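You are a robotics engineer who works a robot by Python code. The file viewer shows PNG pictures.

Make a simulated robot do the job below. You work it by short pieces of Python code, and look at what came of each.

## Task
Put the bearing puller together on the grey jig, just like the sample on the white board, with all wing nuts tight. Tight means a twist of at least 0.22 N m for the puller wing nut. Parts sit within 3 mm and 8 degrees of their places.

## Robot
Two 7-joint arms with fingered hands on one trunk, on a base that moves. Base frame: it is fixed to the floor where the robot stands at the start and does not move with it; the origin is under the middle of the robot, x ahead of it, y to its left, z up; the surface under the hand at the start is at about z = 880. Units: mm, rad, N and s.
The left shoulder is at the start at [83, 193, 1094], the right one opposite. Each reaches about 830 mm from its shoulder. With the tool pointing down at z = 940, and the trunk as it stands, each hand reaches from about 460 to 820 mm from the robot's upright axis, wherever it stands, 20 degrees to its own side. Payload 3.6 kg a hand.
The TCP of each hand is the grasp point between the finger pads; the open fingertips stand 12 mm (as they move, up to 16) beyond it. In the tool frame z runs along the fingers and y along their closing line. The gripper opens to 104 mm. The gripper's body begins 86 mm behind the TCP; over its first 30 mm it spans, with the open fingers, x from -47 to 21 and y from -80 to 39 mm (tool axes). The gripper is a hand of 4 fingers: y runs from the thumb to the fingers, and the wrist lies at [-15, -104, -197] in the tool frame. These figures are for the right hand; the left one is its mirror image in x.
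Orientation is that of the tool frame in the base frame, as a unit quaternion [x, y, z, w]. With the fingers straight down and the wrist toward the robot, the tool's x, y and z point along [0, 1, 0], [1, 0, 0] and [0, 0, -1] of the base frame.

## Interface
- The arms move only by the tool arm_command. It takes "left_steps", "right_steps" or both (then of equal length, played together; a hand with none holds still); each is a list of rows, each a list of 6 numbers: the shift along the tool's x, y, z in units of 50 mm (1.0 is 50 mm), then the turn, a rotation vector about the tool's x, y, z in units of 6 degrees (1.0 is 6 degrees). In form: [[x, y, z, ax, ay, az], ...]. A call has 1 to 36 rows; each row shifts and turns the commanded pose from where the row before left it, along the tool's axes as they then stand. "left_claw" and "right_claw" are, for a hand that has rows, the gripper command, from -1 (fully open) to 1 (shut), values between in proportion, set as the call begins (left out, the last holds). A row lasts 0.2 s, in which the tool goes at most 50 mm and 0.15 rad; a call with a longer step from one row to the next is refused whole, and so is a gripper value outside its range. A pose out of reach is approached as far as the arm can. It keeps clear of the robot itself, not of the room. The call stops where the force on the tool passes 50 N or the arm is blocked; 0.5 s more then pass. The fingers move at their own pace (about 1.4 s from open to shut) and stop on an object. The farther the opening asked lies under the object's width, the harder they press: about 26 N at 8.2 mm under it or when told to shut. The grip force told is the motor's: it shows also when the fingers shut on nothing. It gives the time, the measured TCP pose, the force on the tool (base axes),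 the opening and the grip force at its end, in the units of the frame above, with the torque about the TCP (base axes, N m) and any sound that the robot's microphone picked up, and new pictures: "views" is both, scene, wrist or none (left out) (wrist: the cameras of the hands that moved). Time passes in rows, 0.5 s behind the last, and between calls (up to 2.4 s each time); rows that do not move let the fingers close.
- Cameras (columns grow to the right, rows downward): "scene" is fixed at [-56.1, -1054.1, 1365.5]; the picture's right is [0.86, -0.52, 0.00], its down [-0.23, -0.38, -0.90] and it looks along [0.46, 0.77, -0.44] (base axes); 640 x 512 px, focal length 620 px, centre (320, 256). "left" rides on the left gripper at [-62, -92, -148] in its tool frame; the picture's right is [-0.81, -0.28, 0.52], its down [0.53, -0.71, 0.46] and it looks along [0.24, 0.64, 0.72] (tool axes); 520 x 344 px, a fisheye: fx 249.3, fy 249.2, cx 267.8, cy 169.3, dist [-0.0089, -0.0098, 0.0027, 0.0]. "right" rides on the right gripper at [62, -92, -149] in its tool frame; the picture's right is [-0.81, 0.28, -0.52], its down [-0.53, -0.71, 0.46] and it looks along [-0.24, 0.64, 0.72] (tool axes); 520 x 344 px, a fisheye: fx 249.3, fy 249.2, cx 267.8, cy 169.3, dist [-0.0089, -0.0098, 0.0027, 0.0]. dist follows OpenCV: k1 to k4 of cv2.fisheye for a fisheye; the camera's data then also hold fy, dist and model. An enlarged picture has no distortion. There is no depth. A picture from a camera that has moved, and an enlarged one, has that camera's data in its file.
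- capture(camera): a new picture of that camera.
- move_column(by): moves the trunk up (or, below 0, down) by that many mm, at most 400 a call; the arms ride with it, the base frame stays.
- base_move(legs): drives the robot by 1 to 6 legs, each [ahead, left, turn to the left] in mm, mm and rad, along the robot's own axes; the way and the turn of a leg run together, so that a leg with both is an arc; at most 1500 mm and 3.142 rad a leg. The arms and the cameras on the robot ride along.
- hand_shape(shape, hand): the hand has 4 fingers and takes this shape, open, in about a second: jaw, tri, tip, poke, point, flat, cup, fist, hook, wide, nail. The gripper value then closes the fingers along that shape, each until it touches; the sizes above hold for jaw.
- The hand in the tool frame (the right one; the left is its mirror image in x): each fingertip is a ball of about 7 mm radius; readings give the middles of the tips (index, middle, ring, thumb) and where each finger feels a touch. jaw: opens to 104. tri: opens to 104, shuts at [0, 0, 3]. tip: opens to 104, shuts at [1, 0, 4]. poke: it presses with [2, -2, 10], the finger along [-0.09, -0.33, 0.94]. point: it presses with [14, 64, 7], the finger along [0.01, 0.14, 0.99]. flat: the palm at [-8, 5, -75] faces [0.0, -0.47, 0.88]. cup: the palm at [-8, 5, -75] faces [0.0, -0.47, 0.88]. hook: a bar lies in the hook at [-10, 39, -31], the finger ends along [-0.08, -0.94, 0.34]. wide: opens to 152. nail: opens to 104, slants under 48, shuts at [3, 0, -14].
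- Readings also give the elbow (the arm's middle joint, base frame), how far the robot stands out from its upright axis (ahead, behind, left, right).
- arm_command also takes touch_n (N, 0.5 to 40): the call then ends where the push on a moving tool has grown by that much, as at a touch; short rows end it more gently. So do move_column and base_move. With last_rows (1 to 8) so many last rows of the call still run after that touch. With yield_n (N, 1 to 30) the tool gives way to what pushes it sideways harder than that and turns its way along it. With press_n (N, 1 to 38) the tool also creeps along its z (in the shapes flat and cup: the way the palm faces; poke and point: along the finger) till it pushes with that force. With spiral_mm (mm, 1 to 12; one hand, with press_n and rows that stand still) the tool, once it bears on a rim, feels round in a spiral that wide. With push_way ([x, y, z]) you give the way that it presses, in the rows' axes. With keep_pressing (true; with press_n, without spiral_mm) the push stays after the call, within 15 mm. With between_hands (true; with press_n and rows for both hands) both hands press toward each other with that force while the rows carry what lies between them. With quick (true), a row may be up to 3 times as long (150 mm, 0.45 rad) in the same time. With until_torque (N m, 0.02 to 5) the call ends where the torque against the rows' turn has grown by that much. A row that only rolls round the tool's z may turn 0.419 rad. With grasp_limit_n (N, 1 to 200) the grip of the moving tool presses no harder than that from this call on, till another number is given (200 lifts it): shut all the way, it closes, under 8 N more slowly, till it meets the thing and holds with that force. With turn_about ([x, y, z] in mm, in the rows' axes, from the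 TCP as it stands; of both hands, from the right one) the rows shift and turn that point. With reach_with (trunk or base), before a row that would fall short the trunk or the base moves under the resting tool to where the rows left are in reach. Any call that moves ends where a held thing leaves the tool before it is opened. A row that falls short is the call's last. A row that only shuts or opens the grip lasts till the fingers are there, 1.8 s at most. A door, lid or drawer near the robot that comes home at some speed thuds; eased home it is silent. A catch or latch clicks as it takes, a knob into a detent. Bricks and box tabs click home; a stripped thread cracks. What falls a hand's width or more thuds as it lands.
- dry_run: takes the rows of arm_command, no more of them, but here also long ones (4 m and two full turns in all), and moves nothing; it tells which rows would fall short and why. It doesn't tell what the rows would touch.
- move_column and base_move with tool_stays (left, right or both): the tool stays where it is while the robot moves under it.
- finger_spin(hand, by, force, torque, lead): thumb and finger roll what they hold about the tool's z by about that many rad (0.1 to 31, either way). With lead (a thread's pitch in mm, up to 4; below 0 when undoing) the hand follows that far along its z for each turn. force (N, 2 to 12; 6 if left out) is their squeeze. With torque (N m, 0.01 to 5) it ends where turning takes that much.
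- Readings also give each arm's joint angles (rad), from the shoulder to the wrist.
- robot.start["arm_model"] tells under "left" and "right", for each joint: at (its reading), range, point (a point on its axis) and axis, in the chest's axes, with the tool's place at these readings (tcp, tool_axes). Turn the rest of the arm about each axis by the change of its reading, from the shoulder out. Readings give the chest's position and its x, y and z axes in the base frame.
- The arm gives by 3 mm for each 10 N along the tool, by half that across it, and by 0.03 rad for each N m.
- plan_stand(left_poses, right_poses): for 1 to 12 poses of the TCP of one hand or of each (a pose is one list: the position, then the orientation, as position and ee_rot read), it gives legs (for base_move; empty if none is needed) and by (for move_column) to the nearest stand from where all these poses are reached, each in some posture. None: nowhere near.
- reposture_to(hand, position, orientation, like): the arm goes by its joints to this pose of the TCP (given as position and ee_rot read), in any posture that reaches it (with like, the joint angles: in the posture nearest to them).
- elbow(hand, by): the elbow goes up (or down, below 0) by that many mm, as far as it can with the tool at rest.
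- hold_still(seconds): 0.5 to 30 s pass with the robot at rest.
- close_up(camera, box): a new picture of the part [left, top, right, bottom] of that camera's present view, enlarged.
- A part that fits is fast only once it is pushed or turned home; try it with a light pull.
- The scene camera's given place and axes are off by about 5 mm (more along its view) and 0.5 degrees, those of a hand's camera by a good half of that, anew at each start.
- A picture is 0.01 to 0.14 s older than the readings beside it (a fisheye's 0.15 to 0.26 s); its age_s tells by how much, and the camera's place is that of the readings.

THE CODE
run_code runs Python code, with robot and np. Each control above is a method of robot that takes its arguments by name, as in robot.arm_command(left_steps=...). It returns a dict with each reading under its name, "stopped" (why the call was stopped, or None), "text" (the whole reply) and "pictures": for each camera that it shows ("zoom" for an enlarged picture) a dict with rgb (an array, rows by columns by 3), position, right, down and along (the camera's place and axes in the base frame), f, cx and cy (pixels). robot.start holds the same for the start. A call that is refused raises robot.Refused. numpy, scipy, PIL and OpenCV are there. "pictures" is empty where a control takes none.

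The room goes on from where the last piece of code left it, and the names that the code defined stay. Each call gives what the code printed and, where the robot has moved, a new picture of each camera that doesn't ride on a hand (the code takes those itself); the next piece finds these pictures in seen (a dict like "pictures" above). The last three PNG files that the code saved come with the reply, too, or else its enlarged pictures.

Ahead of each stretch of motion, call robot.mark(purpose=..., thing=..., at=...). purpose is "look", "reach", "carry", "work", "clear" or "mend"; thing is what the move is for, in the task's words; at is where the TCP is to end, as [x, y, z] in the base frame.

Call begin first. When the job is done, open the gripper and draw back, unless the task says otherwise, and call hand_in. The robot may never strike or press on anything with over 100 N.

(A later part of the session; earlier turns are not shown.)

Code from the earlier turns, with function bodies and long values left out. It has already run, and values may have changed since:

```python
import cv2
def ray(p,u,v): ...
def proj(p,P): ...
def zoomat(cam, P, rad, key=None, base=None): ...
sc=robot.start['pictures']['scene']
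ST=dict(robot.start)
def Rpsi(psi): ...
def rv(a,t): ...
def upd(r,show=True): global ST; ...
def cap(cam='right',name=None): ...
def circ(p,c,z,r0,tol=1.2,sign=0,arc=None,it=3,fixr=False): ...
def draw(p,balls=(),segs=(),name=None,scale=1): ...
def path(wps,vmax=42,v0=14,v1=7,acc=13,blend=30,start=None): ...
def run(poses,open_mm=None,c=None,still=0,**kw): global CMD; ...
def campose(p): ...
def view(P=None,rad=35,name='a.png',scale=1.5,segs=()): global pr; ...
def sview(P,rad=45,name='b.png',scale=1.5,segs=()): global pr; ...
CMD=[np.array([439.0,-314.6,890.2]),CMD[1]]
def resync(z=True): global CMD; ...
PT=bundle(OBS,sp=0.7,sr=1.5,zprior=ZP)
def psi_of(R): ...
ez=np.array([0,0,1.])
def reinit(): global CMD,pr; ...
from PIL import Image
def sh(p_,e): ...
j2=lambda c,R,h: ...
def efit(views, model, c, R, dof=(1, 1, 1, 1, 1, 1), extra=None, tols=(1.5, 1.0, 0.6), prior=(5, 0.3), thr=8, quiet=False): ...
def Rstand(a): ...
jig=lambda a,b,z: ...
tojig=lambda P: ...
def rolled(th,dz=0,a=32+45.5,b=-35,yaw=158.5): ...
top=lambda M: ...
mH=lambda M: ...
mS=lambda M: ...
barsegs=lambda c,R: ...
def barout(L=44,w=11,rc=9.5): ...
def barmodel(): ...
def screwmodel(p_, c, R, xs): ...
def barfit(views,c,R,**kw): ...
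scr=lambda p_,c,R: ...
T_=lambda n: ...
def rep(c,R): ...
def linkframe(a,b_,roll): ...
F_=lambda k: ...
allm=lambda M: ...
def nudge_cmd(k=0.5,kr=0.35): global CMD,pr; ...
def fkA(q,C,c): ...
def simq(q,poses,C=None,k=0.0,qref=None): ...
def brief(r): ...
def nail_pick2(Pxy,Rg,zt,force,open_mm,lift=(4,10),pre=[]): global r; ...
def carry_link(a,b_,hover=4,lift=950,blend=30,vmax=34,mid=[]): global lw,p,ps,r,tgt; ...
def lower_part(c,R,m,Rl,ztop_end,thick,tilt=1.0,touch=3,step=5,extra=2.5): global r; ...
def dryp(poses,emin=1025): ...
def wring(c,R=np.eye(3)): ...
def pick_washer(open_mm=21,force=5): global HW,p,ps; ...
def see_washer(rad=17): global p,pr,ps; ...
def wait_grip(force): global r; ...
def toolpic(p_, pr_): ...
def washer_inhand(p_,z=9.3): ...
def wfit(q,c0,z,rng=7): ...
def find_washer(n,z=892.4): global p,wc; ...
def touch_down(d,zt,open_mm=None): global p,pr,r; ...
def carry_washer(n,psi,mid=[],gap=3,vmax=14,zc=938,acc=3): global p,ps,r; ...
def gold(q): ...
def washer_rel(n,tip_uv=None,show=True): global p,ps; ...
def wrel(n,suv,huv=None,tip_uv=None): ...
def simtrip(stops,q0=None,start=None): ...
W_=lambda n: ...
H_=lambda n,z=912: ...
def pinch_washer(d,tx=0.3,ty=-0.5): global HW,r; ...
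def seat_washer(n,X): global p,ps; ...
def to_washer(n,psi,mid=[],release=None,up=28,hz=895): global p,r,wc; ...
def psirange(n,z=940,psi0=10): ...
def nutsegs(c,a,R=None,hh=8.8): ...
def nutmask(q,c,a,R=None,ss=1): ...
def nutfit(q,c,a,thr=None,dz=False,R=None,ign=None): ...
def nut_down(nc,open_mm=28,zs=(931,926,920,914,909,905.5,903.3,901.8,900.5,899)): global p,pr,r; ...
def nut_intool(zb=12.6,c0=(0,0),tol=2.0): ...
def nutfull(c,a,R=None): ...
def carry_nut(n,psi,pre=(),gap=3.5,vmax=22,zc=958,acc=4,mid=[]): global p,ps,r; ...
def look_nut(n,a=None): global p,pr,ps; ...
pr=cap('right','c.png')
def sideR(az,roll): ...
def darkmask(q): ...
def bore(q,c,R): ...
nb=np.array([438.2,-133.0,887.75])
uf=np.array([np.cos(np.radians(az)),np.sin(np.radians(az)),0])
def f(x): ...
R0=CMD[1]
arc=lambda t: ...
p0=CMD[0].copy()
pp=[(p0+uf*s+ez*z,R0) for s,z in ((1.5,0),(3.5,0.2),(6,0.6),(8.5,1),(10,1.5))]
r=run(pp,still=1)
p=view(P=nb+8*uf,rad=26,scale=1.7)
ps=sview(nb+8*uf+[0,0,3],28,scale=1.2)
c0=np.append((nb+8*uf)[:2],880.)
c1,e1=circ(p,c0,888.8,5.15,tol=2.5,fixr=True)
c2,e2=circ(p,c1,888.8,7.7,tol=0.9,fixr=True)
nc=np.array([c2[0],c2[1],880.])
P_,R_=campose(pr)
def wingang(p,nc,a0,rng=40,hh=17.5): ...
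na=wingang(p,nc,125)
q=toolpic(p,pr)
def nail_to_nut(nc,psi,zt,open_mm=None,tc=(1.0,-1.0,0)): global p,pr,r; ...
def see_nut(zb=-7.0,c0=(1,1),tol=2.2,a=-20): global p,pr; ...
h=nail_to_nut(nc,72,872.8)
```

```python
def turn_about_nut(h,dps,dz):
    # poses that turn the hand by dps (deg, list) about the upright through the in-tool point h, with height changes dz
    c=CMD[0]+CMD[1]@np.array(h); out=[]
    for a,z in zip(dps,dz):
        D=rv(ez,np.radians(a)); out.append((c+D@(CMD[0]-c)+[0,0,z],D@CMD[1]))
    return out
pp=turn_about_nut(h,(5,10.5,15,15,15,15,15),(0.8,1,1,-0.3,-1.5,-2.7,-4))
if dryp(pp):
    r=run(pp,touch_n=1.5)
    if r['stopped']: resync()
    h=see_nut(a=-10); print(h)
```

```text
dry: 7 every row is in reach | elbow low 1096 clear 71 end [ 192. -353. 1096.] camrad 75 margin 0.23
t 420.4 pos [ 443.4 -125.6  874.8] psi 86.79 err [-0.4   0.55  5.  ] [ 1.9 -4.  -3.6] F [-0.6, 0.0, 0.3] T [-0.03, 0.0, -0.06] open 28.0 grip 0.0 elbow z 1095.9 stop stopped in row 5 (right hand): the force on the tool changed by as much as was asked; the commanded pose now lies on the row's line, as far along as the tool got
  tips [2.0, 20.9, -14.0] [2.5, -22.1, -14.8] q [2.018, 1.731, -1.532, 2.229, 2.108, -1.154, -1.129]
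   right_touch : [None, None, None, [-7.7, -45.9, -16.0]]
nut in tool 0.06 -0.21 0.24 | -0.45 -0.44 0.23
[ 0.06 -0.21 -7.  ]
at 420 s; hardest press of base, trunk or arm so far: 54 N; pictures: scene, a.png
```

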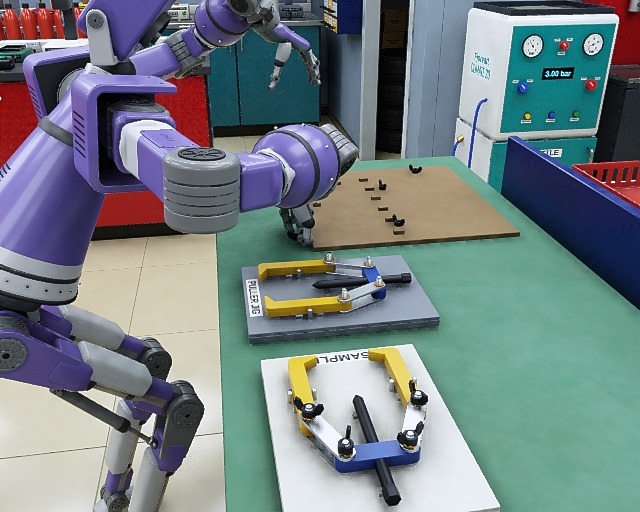

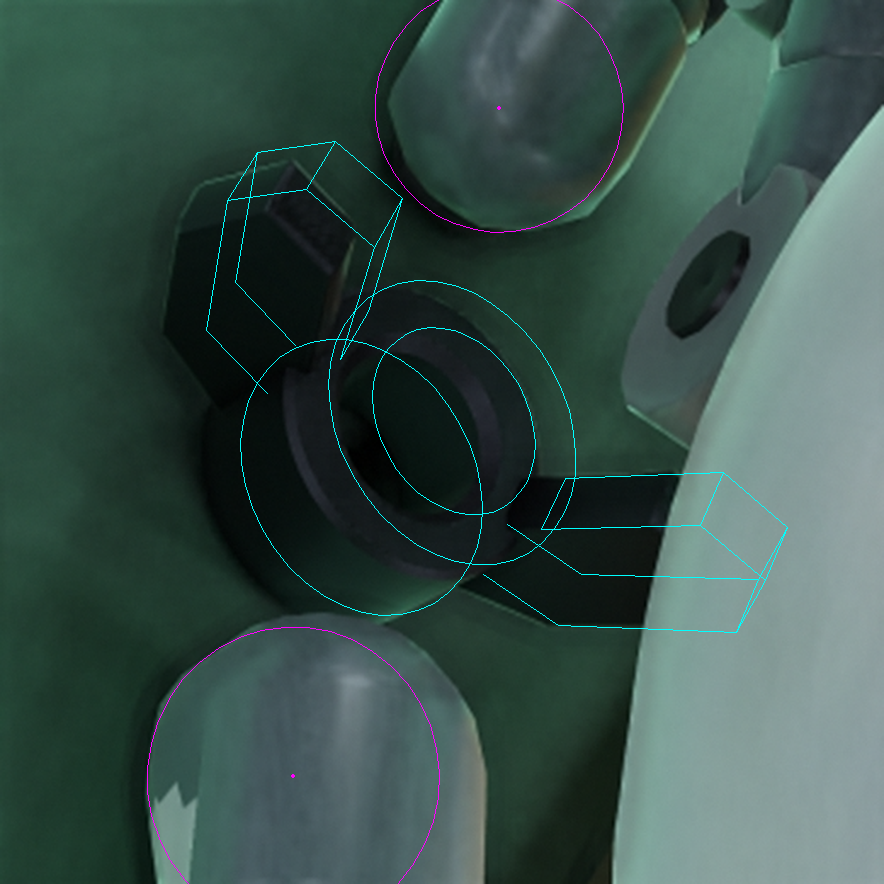

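```python
h=np.array([1.3,-0.3,-5]); pp=turn_about_nut(h,(-3.5,-6.5,-6.5,-6.5,-6.5,-6.5,-6.5),(0.5,0.3,-0.8,-1.8,-2.8,-3.8,-5))
pp=[(P+CMD[1]@np.array([0.2,0.6,0]),R) for P,R in pp]
if dryp(pp):
    r=run(pp,touch_n=1.5)
    if r['stopped']: resync()
    h=see_nut(a=-3,c0=(1.2,1),tol=1.5); print(h)
```

```text
dry: 7 every row is in reach | elbow low 1098 clear 73 end [ 180. -352. 1099.] camrad 79 margin 0.25
t 422.0 pos [ 443.3 -126.1  873.5] psi 80.48 err [-0.35 -0.41  3.7 ] [ 2.  -0.2 -0.3] F [-0.8, 0.2, 0.5] T [0.01, -0.01, 0.02] open 28.1 grip 0.0 elbow z 1099.6 stop stopped in row 5 (right hand): the force on the tool changed by as much as was asked; the commanded pose now lies on the row's line, as far along as the tool got
  tips [2.0, 20.9, -14.0] [2.5, -22.1, -14.8] q [2.002, 1.766, -1.527, 2.26, 2.079, -1.093, -1.035]
   right_touch : [[5.7, 16.7, -5.5], None, None, None]
nut in tool 1.31 -1.5 0.09 | 1.5 -1.67 0.13
[ 1.31 -1.5  -7.  ]
at 422 s; hardest press of base, trunk or arm so far: 54 N; pictures: scene, a.png
```

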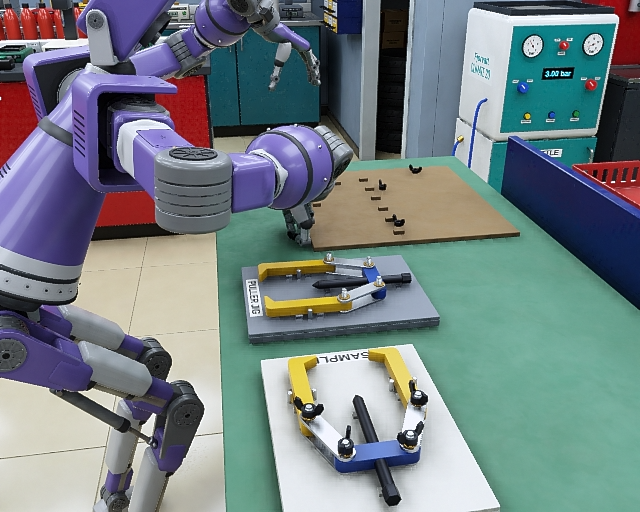

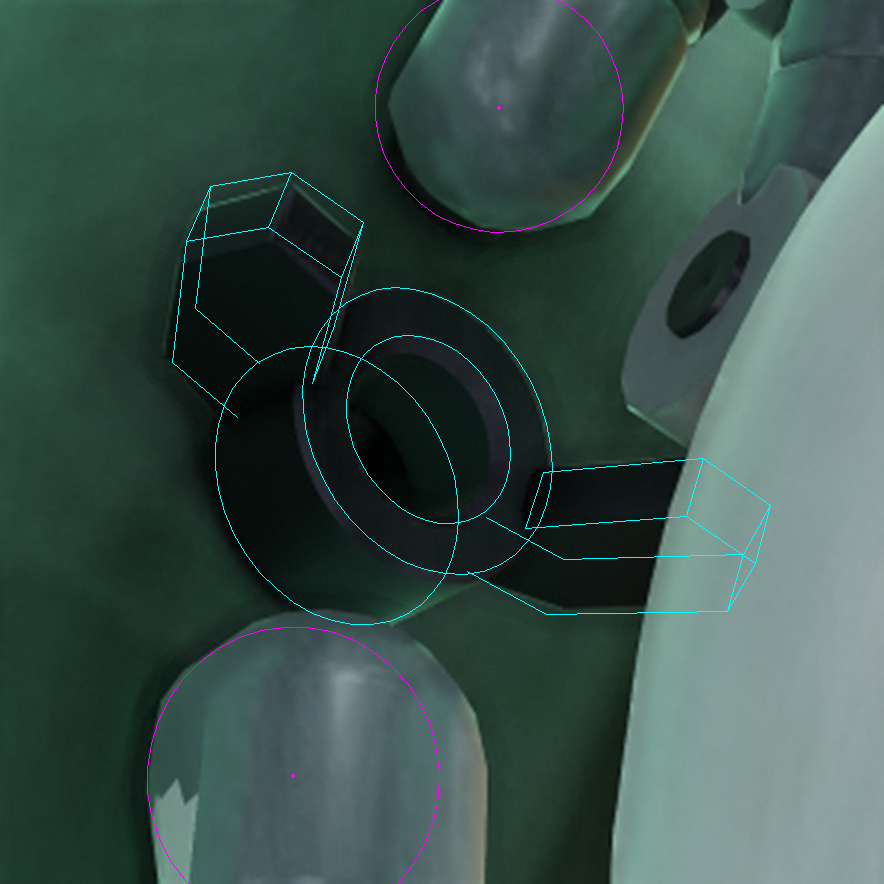

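```python
robot.mark(purpose='mend',thing='wing nut',at=CMD[0].tolist())
wait_grip(3); h=see_nut(a=-2,c0=(1.2,1.5),tol=1.5); I0=Image.open('a.png').copy()
p0=CMD[0].copy(); r=run([(p0+[0,0,z],CMD[1]) for z in (2,5,10,15,18)],still=1); h=see_nut(a=-2,c0=(1.2,1.5),tol=1.5); I0.save('c.png')
P_,R_=campose(pr); ps=sview(P_+[0,0,14],28,scale=1.2)
```

```text
t 423.7 pos [ 443.1 -126.5  873.1] psi 80.48 err [-0.55 -0.81 -0.4 ] [ 4.  -0.3 -0.3] F [-0.8, -1.5, 3.2] T [0.03, -0.02, 0.01] open 11.4 grip 2.6 elbow z 1099.7 stop None
  tips [3.4, 11.6, -14.1] [2.8, -14.6, -15.7] q [2.002, 1.768, -1.529, 2.258, 2.079, -1.091, -1.038]
   right_touch : [[3.6, 7.9, -9.9], None, None, [3.7, -8.8, -15.0]]
nut in tool 1.53 -0.15 0.08 | 1.86 -0.59 0.19
t 425.1 pos [ 444.  -126.6  889.5] psi 80.48 err [ 0.35 -0.91 -1.6 ] [ 2.  -0.2 -0.3] F [0.1, 0.0, -1.6] T [-0.03, -0.01, 0.0] open 11.0 grip 3.2 elbow z 1099.0 stop None
  tips [3.4, 11.6, -14.1] [2.8, -14.6, -15.7] q [2.019, 1.775, -1.482, 2.267, 2.103, -1.136, -1.007]
   right_touch : [[2.1, 6.4, -12.1], None, None, [3.6, -9.1, -15.1]]
nut in tool 1.6 -0.22 0.11 | 1.6 -0.04 0.25
campose [ 441.79 -124.99  890.18]
at 425 s; hardest press of base, trunk or arm so far: 54 N; pictures: scene, a.png, c.png, b.png
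```

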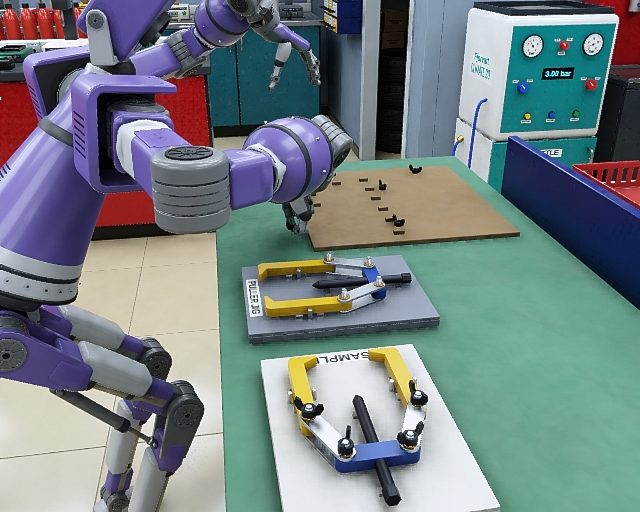

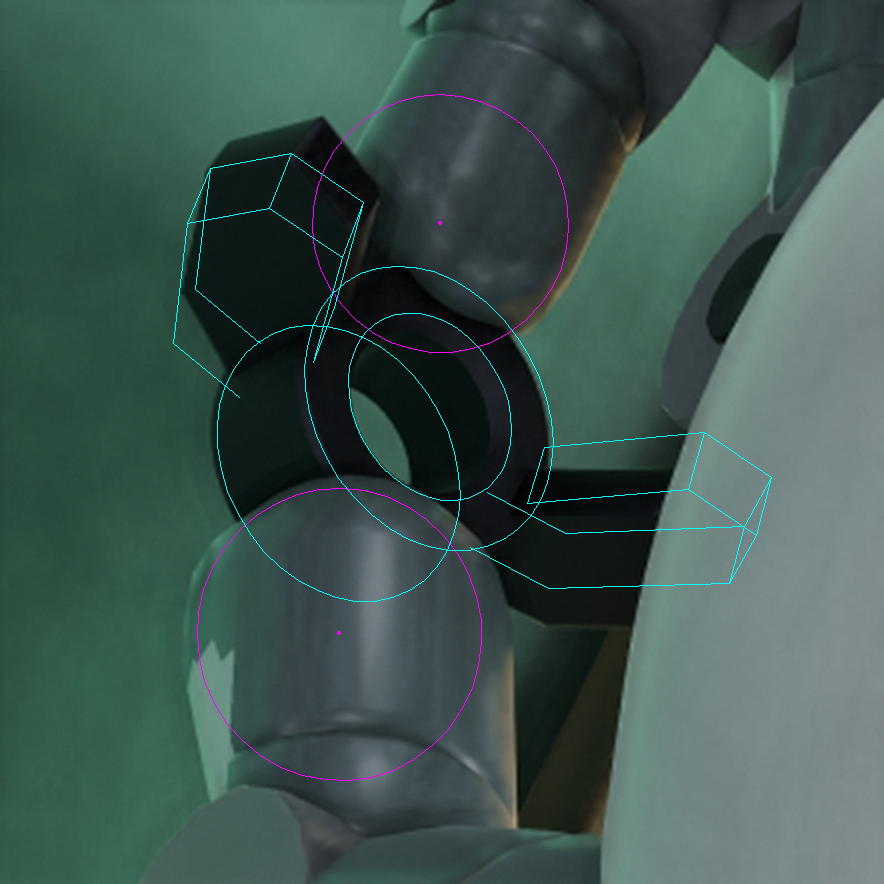

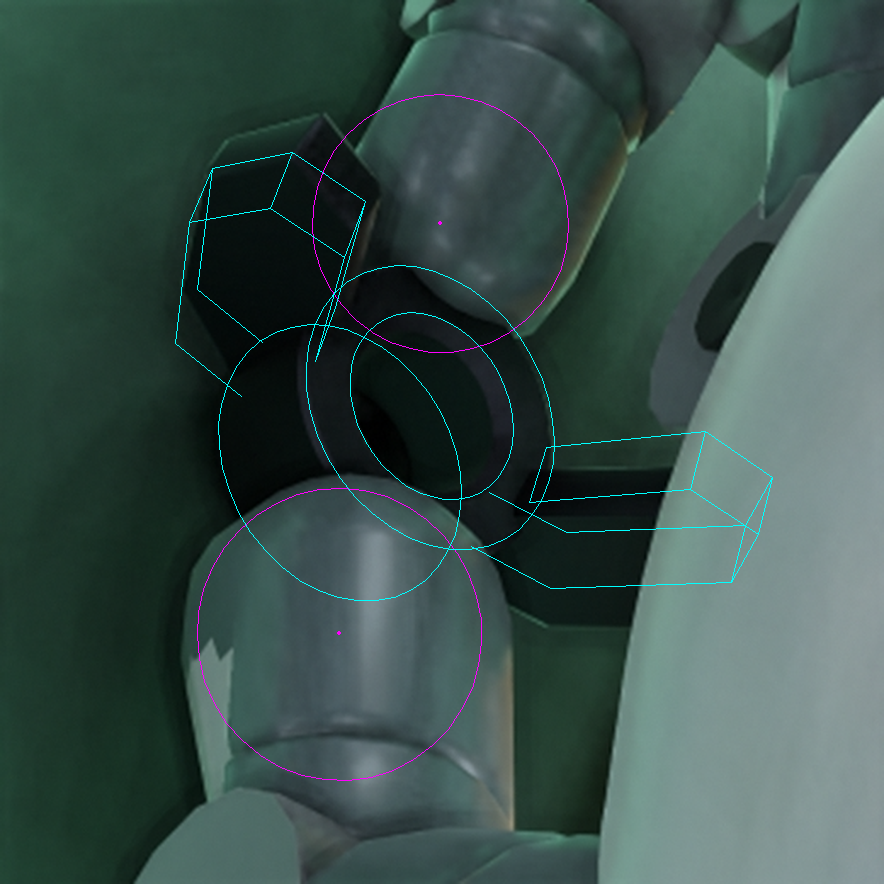

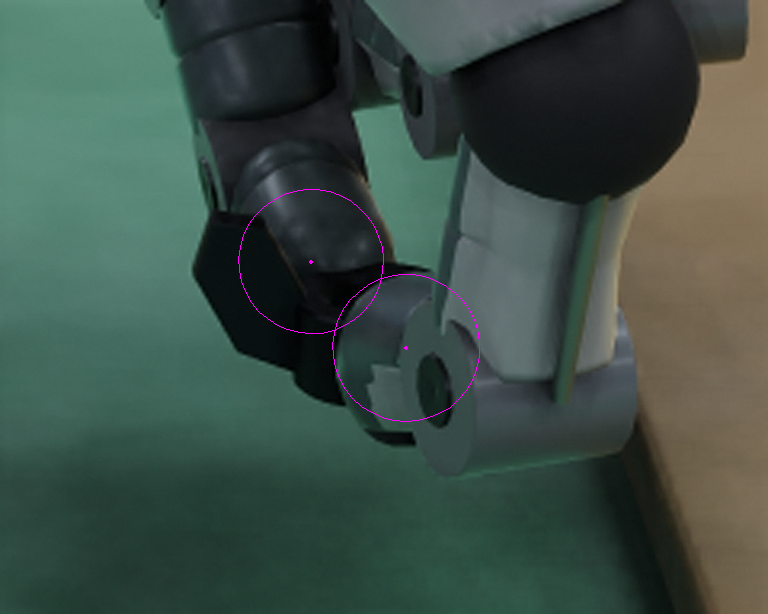

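```python
HN=np.array([1.7,-0.3,-6.8])
ok=carry_nut('H2',55,zc=943,vmax=24); print(ok)
if ok:
    I0=Image.open('a.png').copy(); p_b=p; pr_b=pr; h=see_nut(a=-10,c0=(1.6,0.3),tol=1.3); Image.open('a.png').save('c.png'); I0.save('a.png'); p=p_b; pr=pr_b
```

```text
dry: 17 every row is in reach | elbow low 1100 clear 75 end [ 133. -345. 1102.] camrad 59 margin 0.25
t 428.8 pos [ 455.6 -345.5  927.3] psi 55.34 err [ 1.64  0.2  -1.7 ] [-1.9  0.6  5.9] F [0.3, 0.2, -0.1] T [0.03, -0.04, 0.02] open 10.5 grip 2.7 elbow z 1102.2 stop None
  tips [3.4, 11.6, -14.1] [2.8, -14.6, -15.7] q [2.086, 1.908, -1.438, 1.639, 2.196, -1.414, -1.222]
   right_mean force : [0.36, -0.05, -0.29]
   right_touch : [[2.3, 6.7, -11.9], None, None, [3.4, -8.6, -14.4]]
campose [ 452.91 -346.33  927.05]
True
nut in tool 1.62 -0.12 0.12 | 1.87 -0.54 0.15
at 429 s; hardest press of base, trunk or arm so far: 54 N; pictures: scene, b.png, c.png, a.png
```

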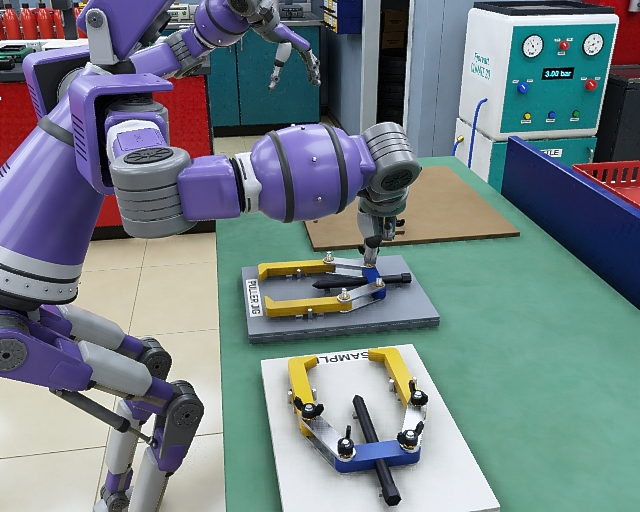

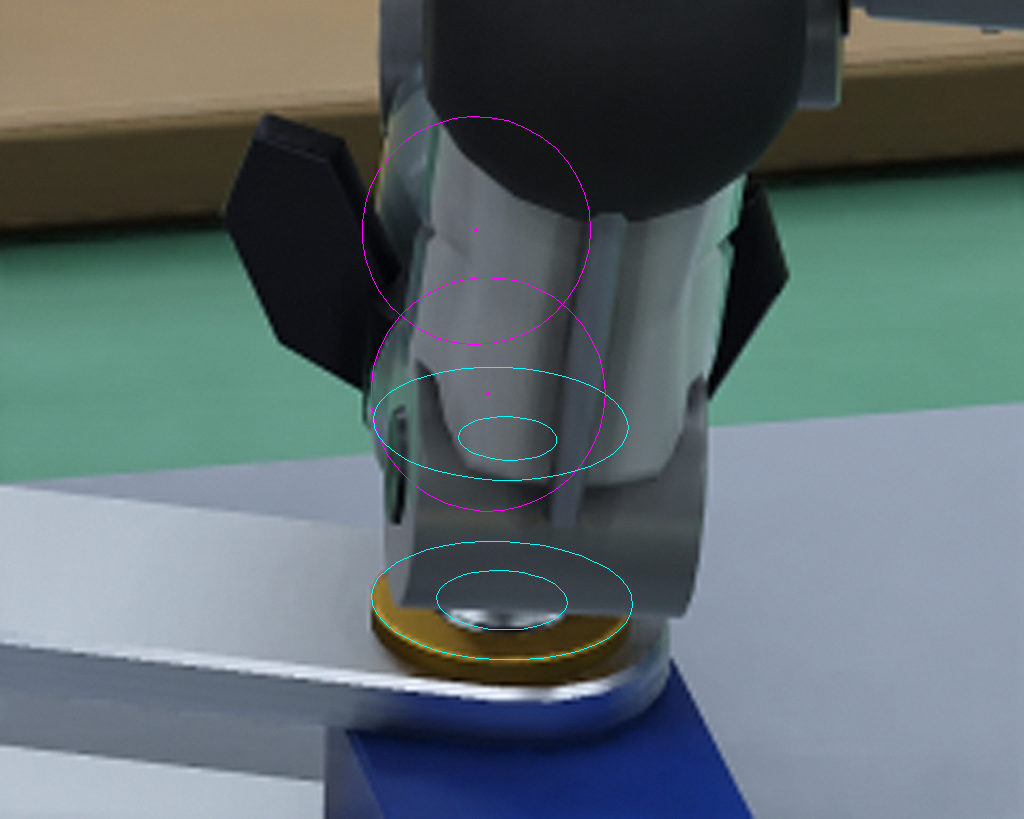

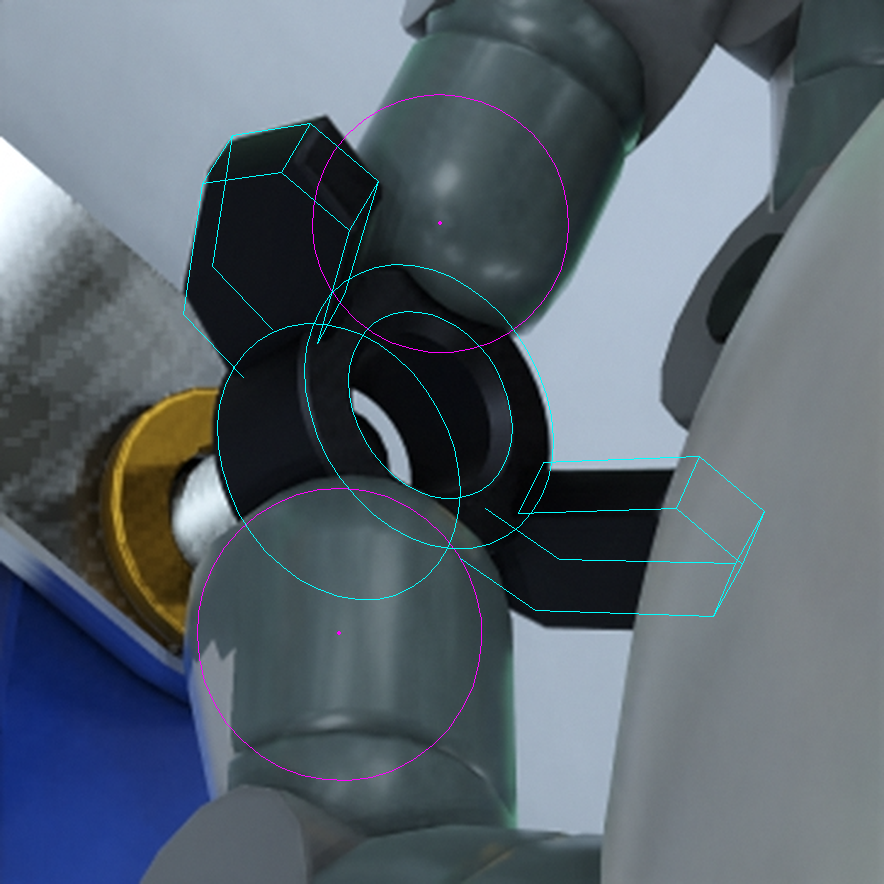

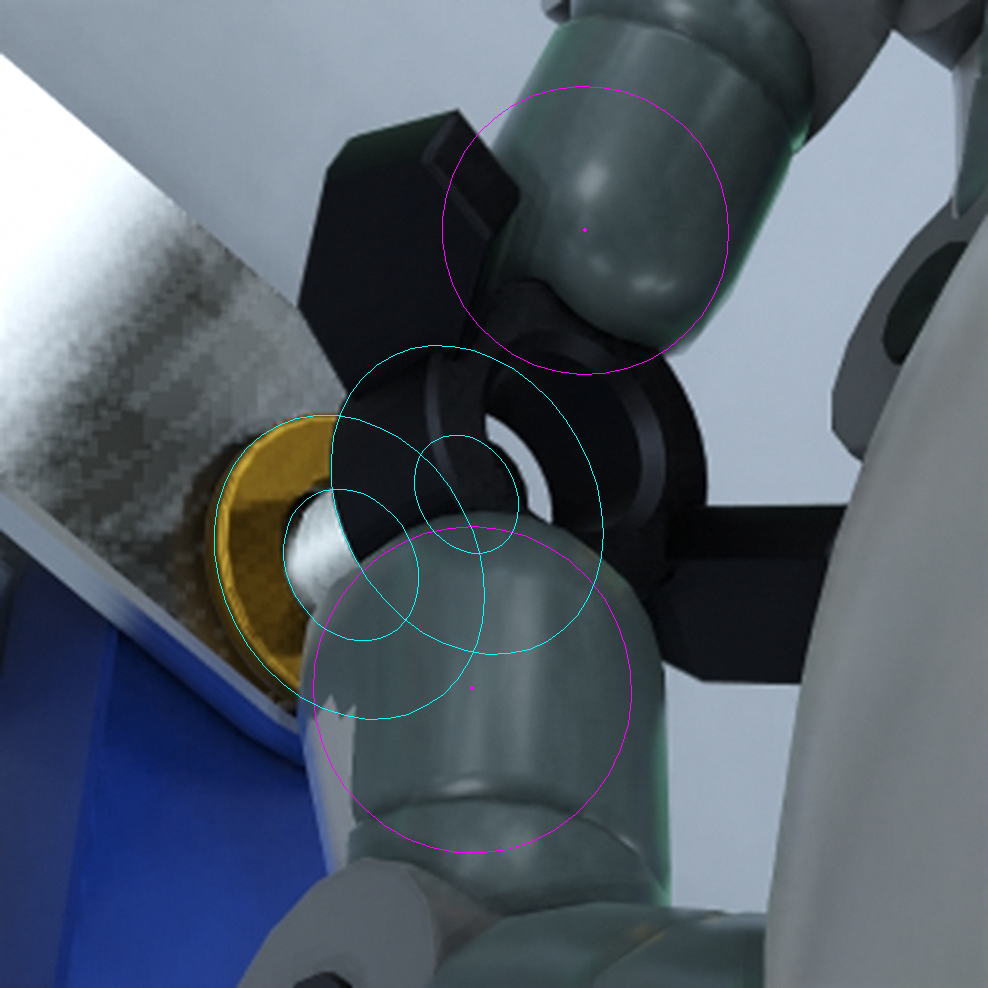

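```python
def nut_on(n,d,drop=7):
    global r,p,ps
    G=CMD[0]+[d[0],d[1],0]; R0=Rpsi(psi_of(CMD[1])); pp=[(G-[0,0,z],R0) for z in np.arange(0,drop+.1,1.0)]
    if not dryp(pp): return
    robot.mark(purpose='carry',thing='wing nut',at=(G-[0,0,4]).tolist())
    r=run(pp,touch_n=1.5)
    if r['stopped']: resync()
    print('went down',G[2]-CMD[0][2]); look_nut(n)
nut_on('H2',(1.0,0.3))
```

```text
dry: 8 every row is in reach | elbow low 1101 clear 126 end [ 134. -347. 1102.] camrad 59 margin 0.60
t 430.9 pos [ 455.6 -346.6  920.8] psi 55.34 err [ 0.64 -1.2  -1.2 ] [-1.9  0.6  5.9] F [-0.4, -0.4, 0.3] T [-0.01, 0.02, -0.01] open 10.5 grip 2.6 elbow z 1105.7 stop None
  tips [3.4, 11.6, -14.1] [2.8, -14.6, -15.7] q [2.08, 1.908, -1.456, 1.641, 2.199, -1.393, -1.234]
   right_touch : [[2.0, 6.3, -12.8], None, None, [3.9, -9.5, -15.5]]
went down 7.0
campose [ 456.06 -345.5   919.84]
at 431 s; hardest press of base, trunk or arm so far: 54 N; pictures: scene, b.png, a.png
```

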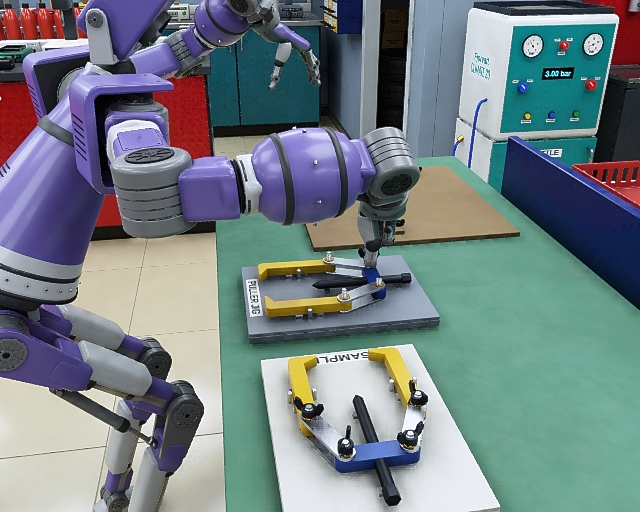

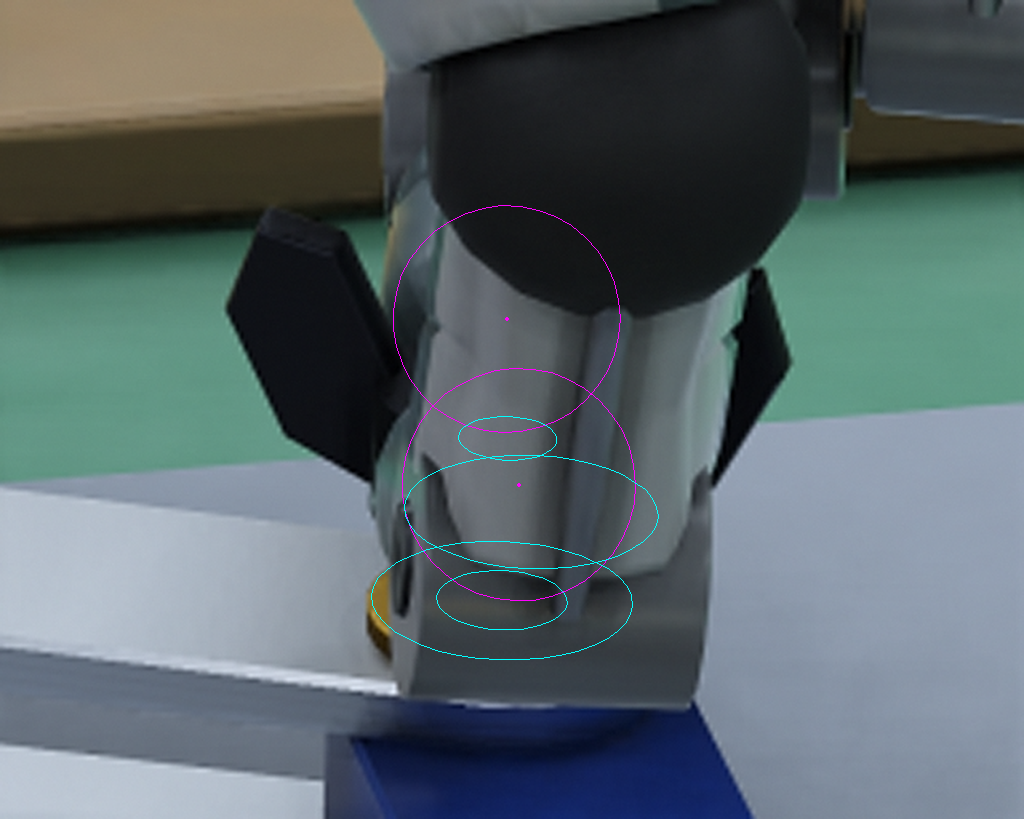

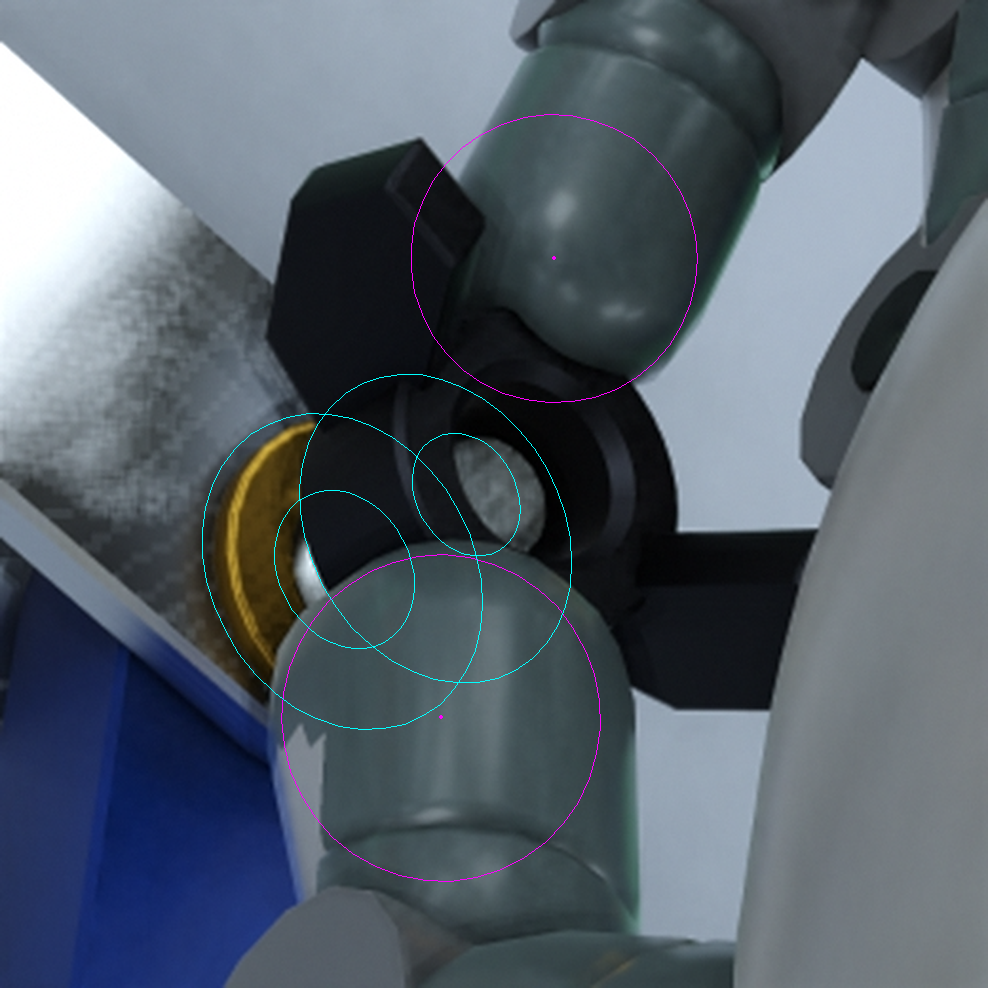

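```python
G=CMD[0].copy(); pp=[(G-[0,0,z],CMD[1]) for z in np.arange(0.8,7.3,0.8)]
r=run(pp,touch_n=1.5)
if r['stopped']: resync()
print('went down',G[2]-CMD[0][2]); look_nut('H2')
```

```text
t 432.1 pos [ 454.3 -345.   919.5] psi 55.34 err [-0.66  0.4   4.7 ] [-1.9  0.6  5.9] F [1.5, -0.4, 0.2] T [0.04, 0.01, 0.02] open 10.5 grip 2.9 elbow z 1102.5 stop stopped in row 4 (right hand): the force on the tool changed by as much as was asked; the commanded pose now lies on the row's line, as far along as the tool got
  tips [3.4, 11.6, -14.1] [2.8, -14.6, -15.7] q [2.079, 1.909, -1.459, 1.642, 2.199, -1.388, -1.236]
   right_touch : [[1.9, 7.2, -9.9], None, None, [4.0, -9.2, -15.4]]
went down 2.5
campose [ 456.13 -345.03  919.54]
at 432 s; hardest press of base, trunk or arm so far: 54 N; pictures: scene, b.png, a.png
```

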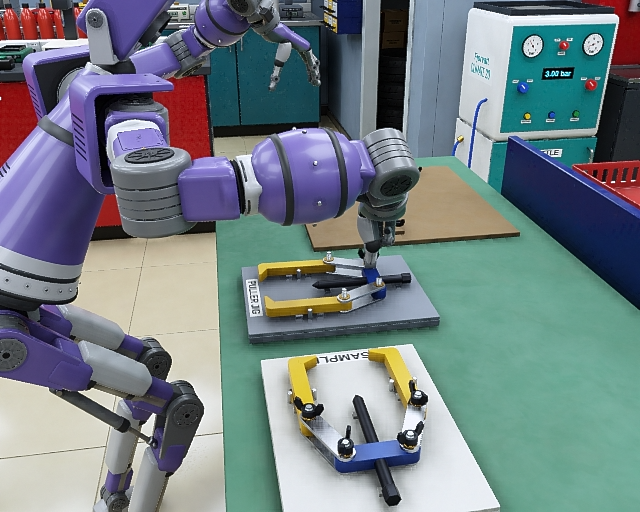

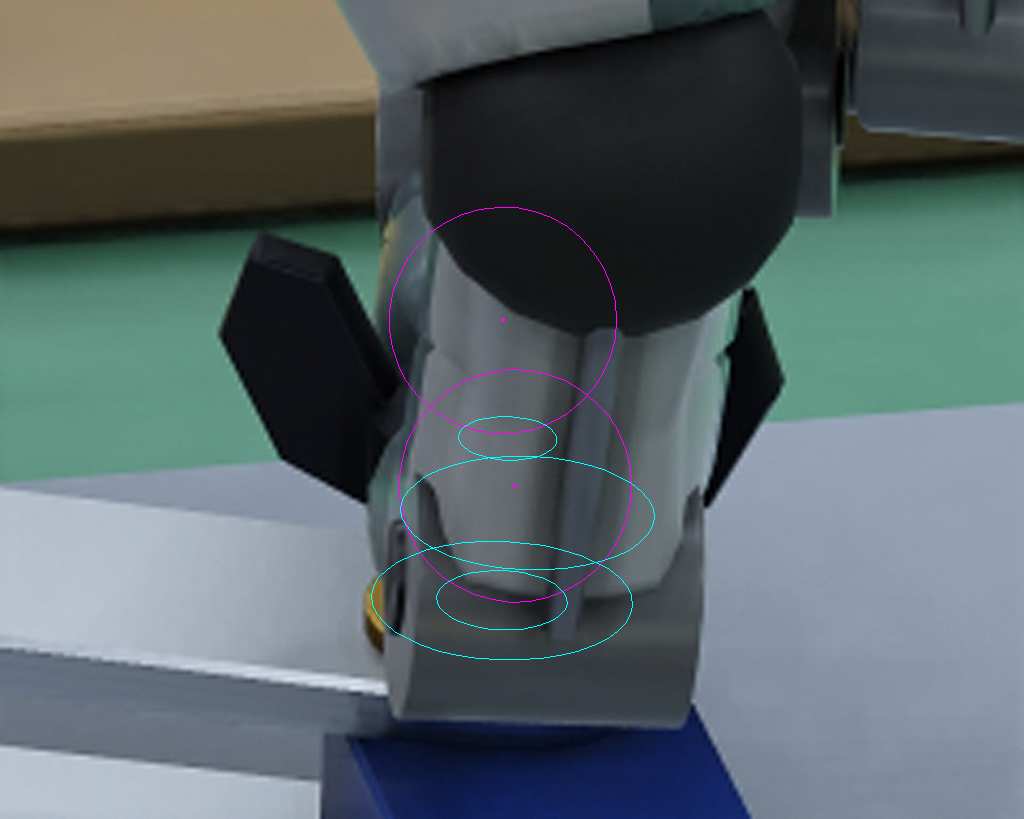

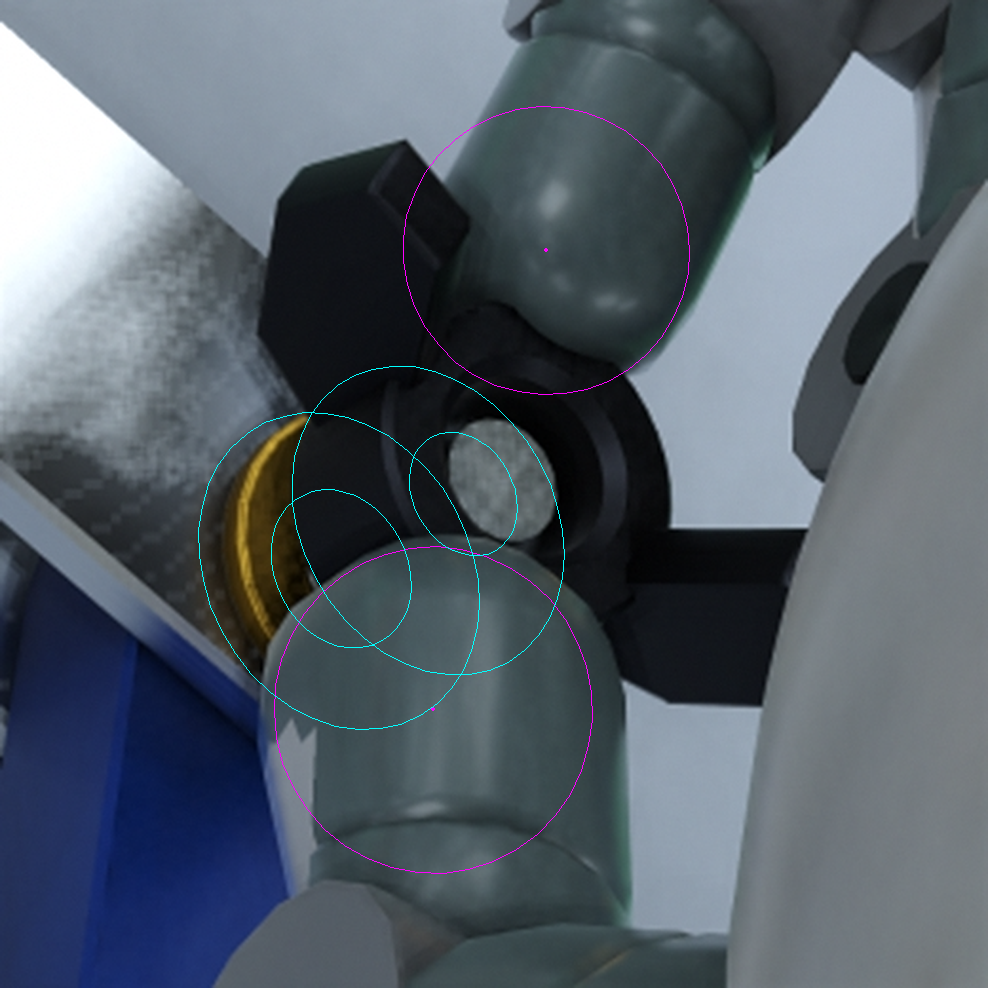

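```python
def twist(deg,step=10,h=None,pre=0,**kw):
    # clockwise from above by deg, about the in-tool point h
    global r,CMD
    h=HN if h is None else np.array(h,float); n=int(np.ceil(abs(deg)/step))+1; w=np.ones(n); w[0]=w[-1]=0.5; w*=deg/w.sum()
    pp=turn_about_nut(h,-np.cumsum(w),np.zeros(n))
    if not dryp(pp): return False
    r=robot.arm_command(right_steps=[[0.]*6]*pre+[[0,0,0,0,0,a/6] for a in w],turn_about=[float(t) for t in h],**kw); upd(r,False); CMD=[pp[-1][0],pp[-1][1]]; brief(r)
    if r['stopped']: reinit()
    elif 'press_n' in kw: resync()
    return True
def nut_scene(n,z0,a0,rad=24,name='b.png',ign=None):
    global ps
    ps=zoomat('scene',PT[n]*[1,1,0]+[0,0,932],rad,base=sc); draw(ps,(),nutsegs(PT[n]*[1,1,0]+[0,0,z0],a0),name=name,scale=1.6)
robot.mark(purpose='work',thing='wing nut',at=CMD[0].tolist())
twist(135,press_n=2)
nut_scene('H2',925,55.3+80-135); h=see_nut(a=-10,c0=(1.6,0.3),tol=1.3)
```

```text
dry: 15 every row is in reach | elbow low 1102 clear 127 end [ 148. -347. 1135.] camrad 54 margin 0.18
t 435.5 pos [ 451.9 -347.3  917.4] psi -80.02 err [ 0.12 -2.04 -2.1 ] [-1.8 -2.2 -0.3] F [-1.3, -1.1, 2.9] T [-0.02, 0.0, 0.06] open 10.5 grip 2.9 elbow z 1152.4 stop None
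  tips [3.4, 11.6, -14.1] [2.0, -14.2, -15.6] q [1.581, 1.918, -1.058, 2.292, 1.073, -1.623, 1.873]
   right_touch : [[1.9, 6.3, -10.6], [-10.0, 9.6, -26.2], None, [3.0, -8.8, -14.6]]
nut in tool 0.78 -0.74 0.2 | 1.18 0.03 0.24
at 436 s; hardest press of base, trunk or arm so far: 54 N; pictures: scene, b.png, a.png
```

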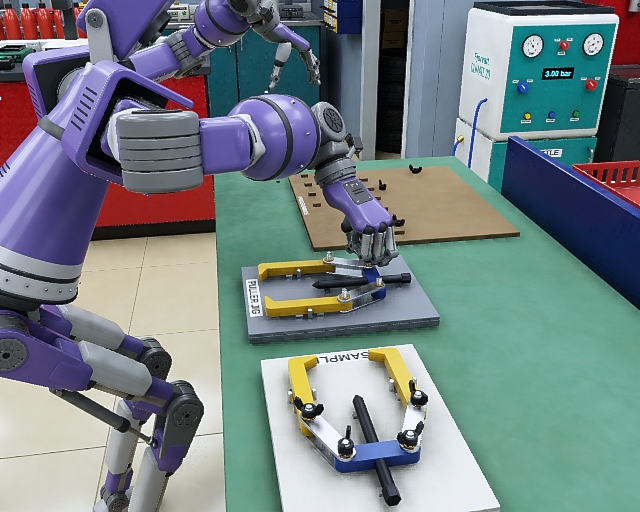

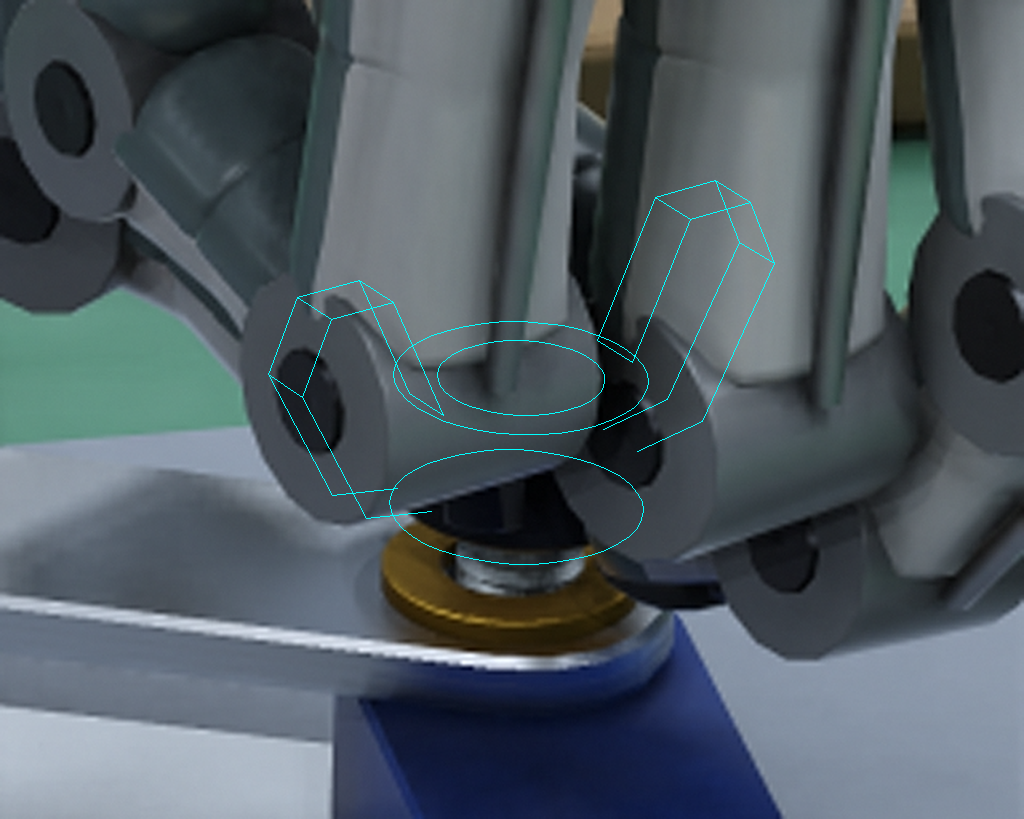

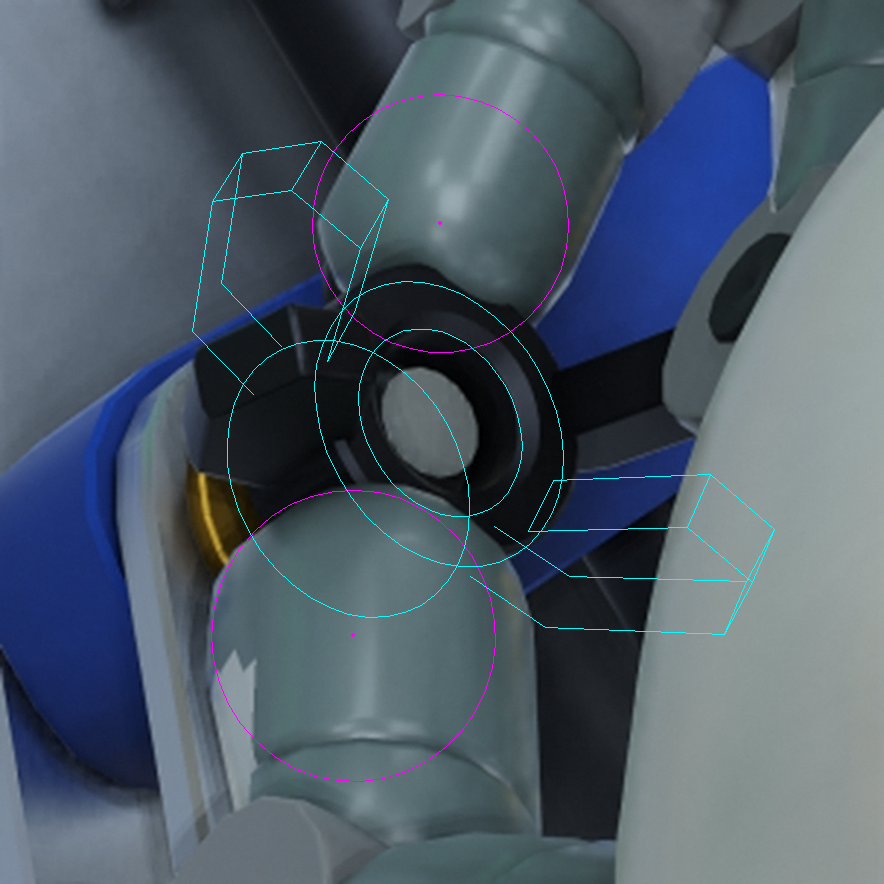

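```python
def tcp_at(n,z,psi,h): G=PT[n]*[1,1,0]-(Rpsi(psi)@np.array(h))*[1,1,0]; G[2]=z; return G
U=CMD[0]+[0,0,22]; Hv=tcp_at('H2',958,0,(0,12,0))
pp=path([(U,CMD[1]),(Hv,0)],vmax=42,v0=7,v1=12,acc=13,blend=10)
if dryp(pp):
    robot.mark(purpose='clear',thing='wing nut',at=Hv.tolist()); r=run([],open_mm=26,still=1); r=run(pp)
    if not r['stopped']:
        r=robot.hand_shape(shape='tip',hand='right'); upd(r,False); brief(r); nudge_cmd(0.6)
        p=view(P=T_('H2'),rad=24,scale=1.6,segs=nutsegs(PT['H2']*[1,1,0]+[0,0,925.3],37)); nut_scene('H2',925.3,37)
```

```text
dry: 14 every row is in reach | elbow low 1145 clear 170 end [  51. -311. 1145.] camrad 91 margin 0.19
t 437.0 pos [ 451.3 -345.1  918.5] psi -80.02 err [-0.48  0.16  1.1 ] [-2.3  3.8 -0.3] F [-1.1, -0.4, 7.2] T [-0.1, 0.02, 0.0] open 25.7 grip 0.2 elbow z 1151.6 stop None
  tips [3.3, 20.7, -14.3] [1.6, -21.4, -15.0] q [1.581, 1.916, -1.051, 2.292, 1.077, -1.63, 1.869]
   right_mean force : [-1.06, -0.48, 3.76]
   right_touch : [None, [-11.2, 13.7, -23.0], None, None]
t 440.3 pos [ 440.8 -345.1  956. ] psi 0.32 err [ 0.4  -0.13 -2.  ] [-1.4 -4.2  5.7] F [0.3, 0.3, -0.1] T [-0.03, 0.01, 0.02] open 25.9 grip 0.1 elbow z 1152.4 stop None
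  tips [2.8, 21.1, -14.2] [1.6, -21.4, -15.0] q [1.85, 2.229, -1.25, 2.084, 1.833, -0.908, -0.11]
t 441.2 pos [ 440.8 -345.   955.9] psi 0.16 err [ 0.4  -0.03 -2.1 ] [-1.4 -4.2  2.8] F [-0.3, 0.0, 0.3] T [-0.01, 0.0, -0.02] open 93.5 grip 0.1 elbow z 1152.4 stop None
  tips [0.1, 54.5, 3.2] [1.3, -58.7, 2.4] q [1.85, 2.227, -1.248, 2.084, 1.831, -0.908, -0.106]
at 441 s; hardest press of base, trunk or arm so far: 54 N; pictures: scene, a.png, b.png
```

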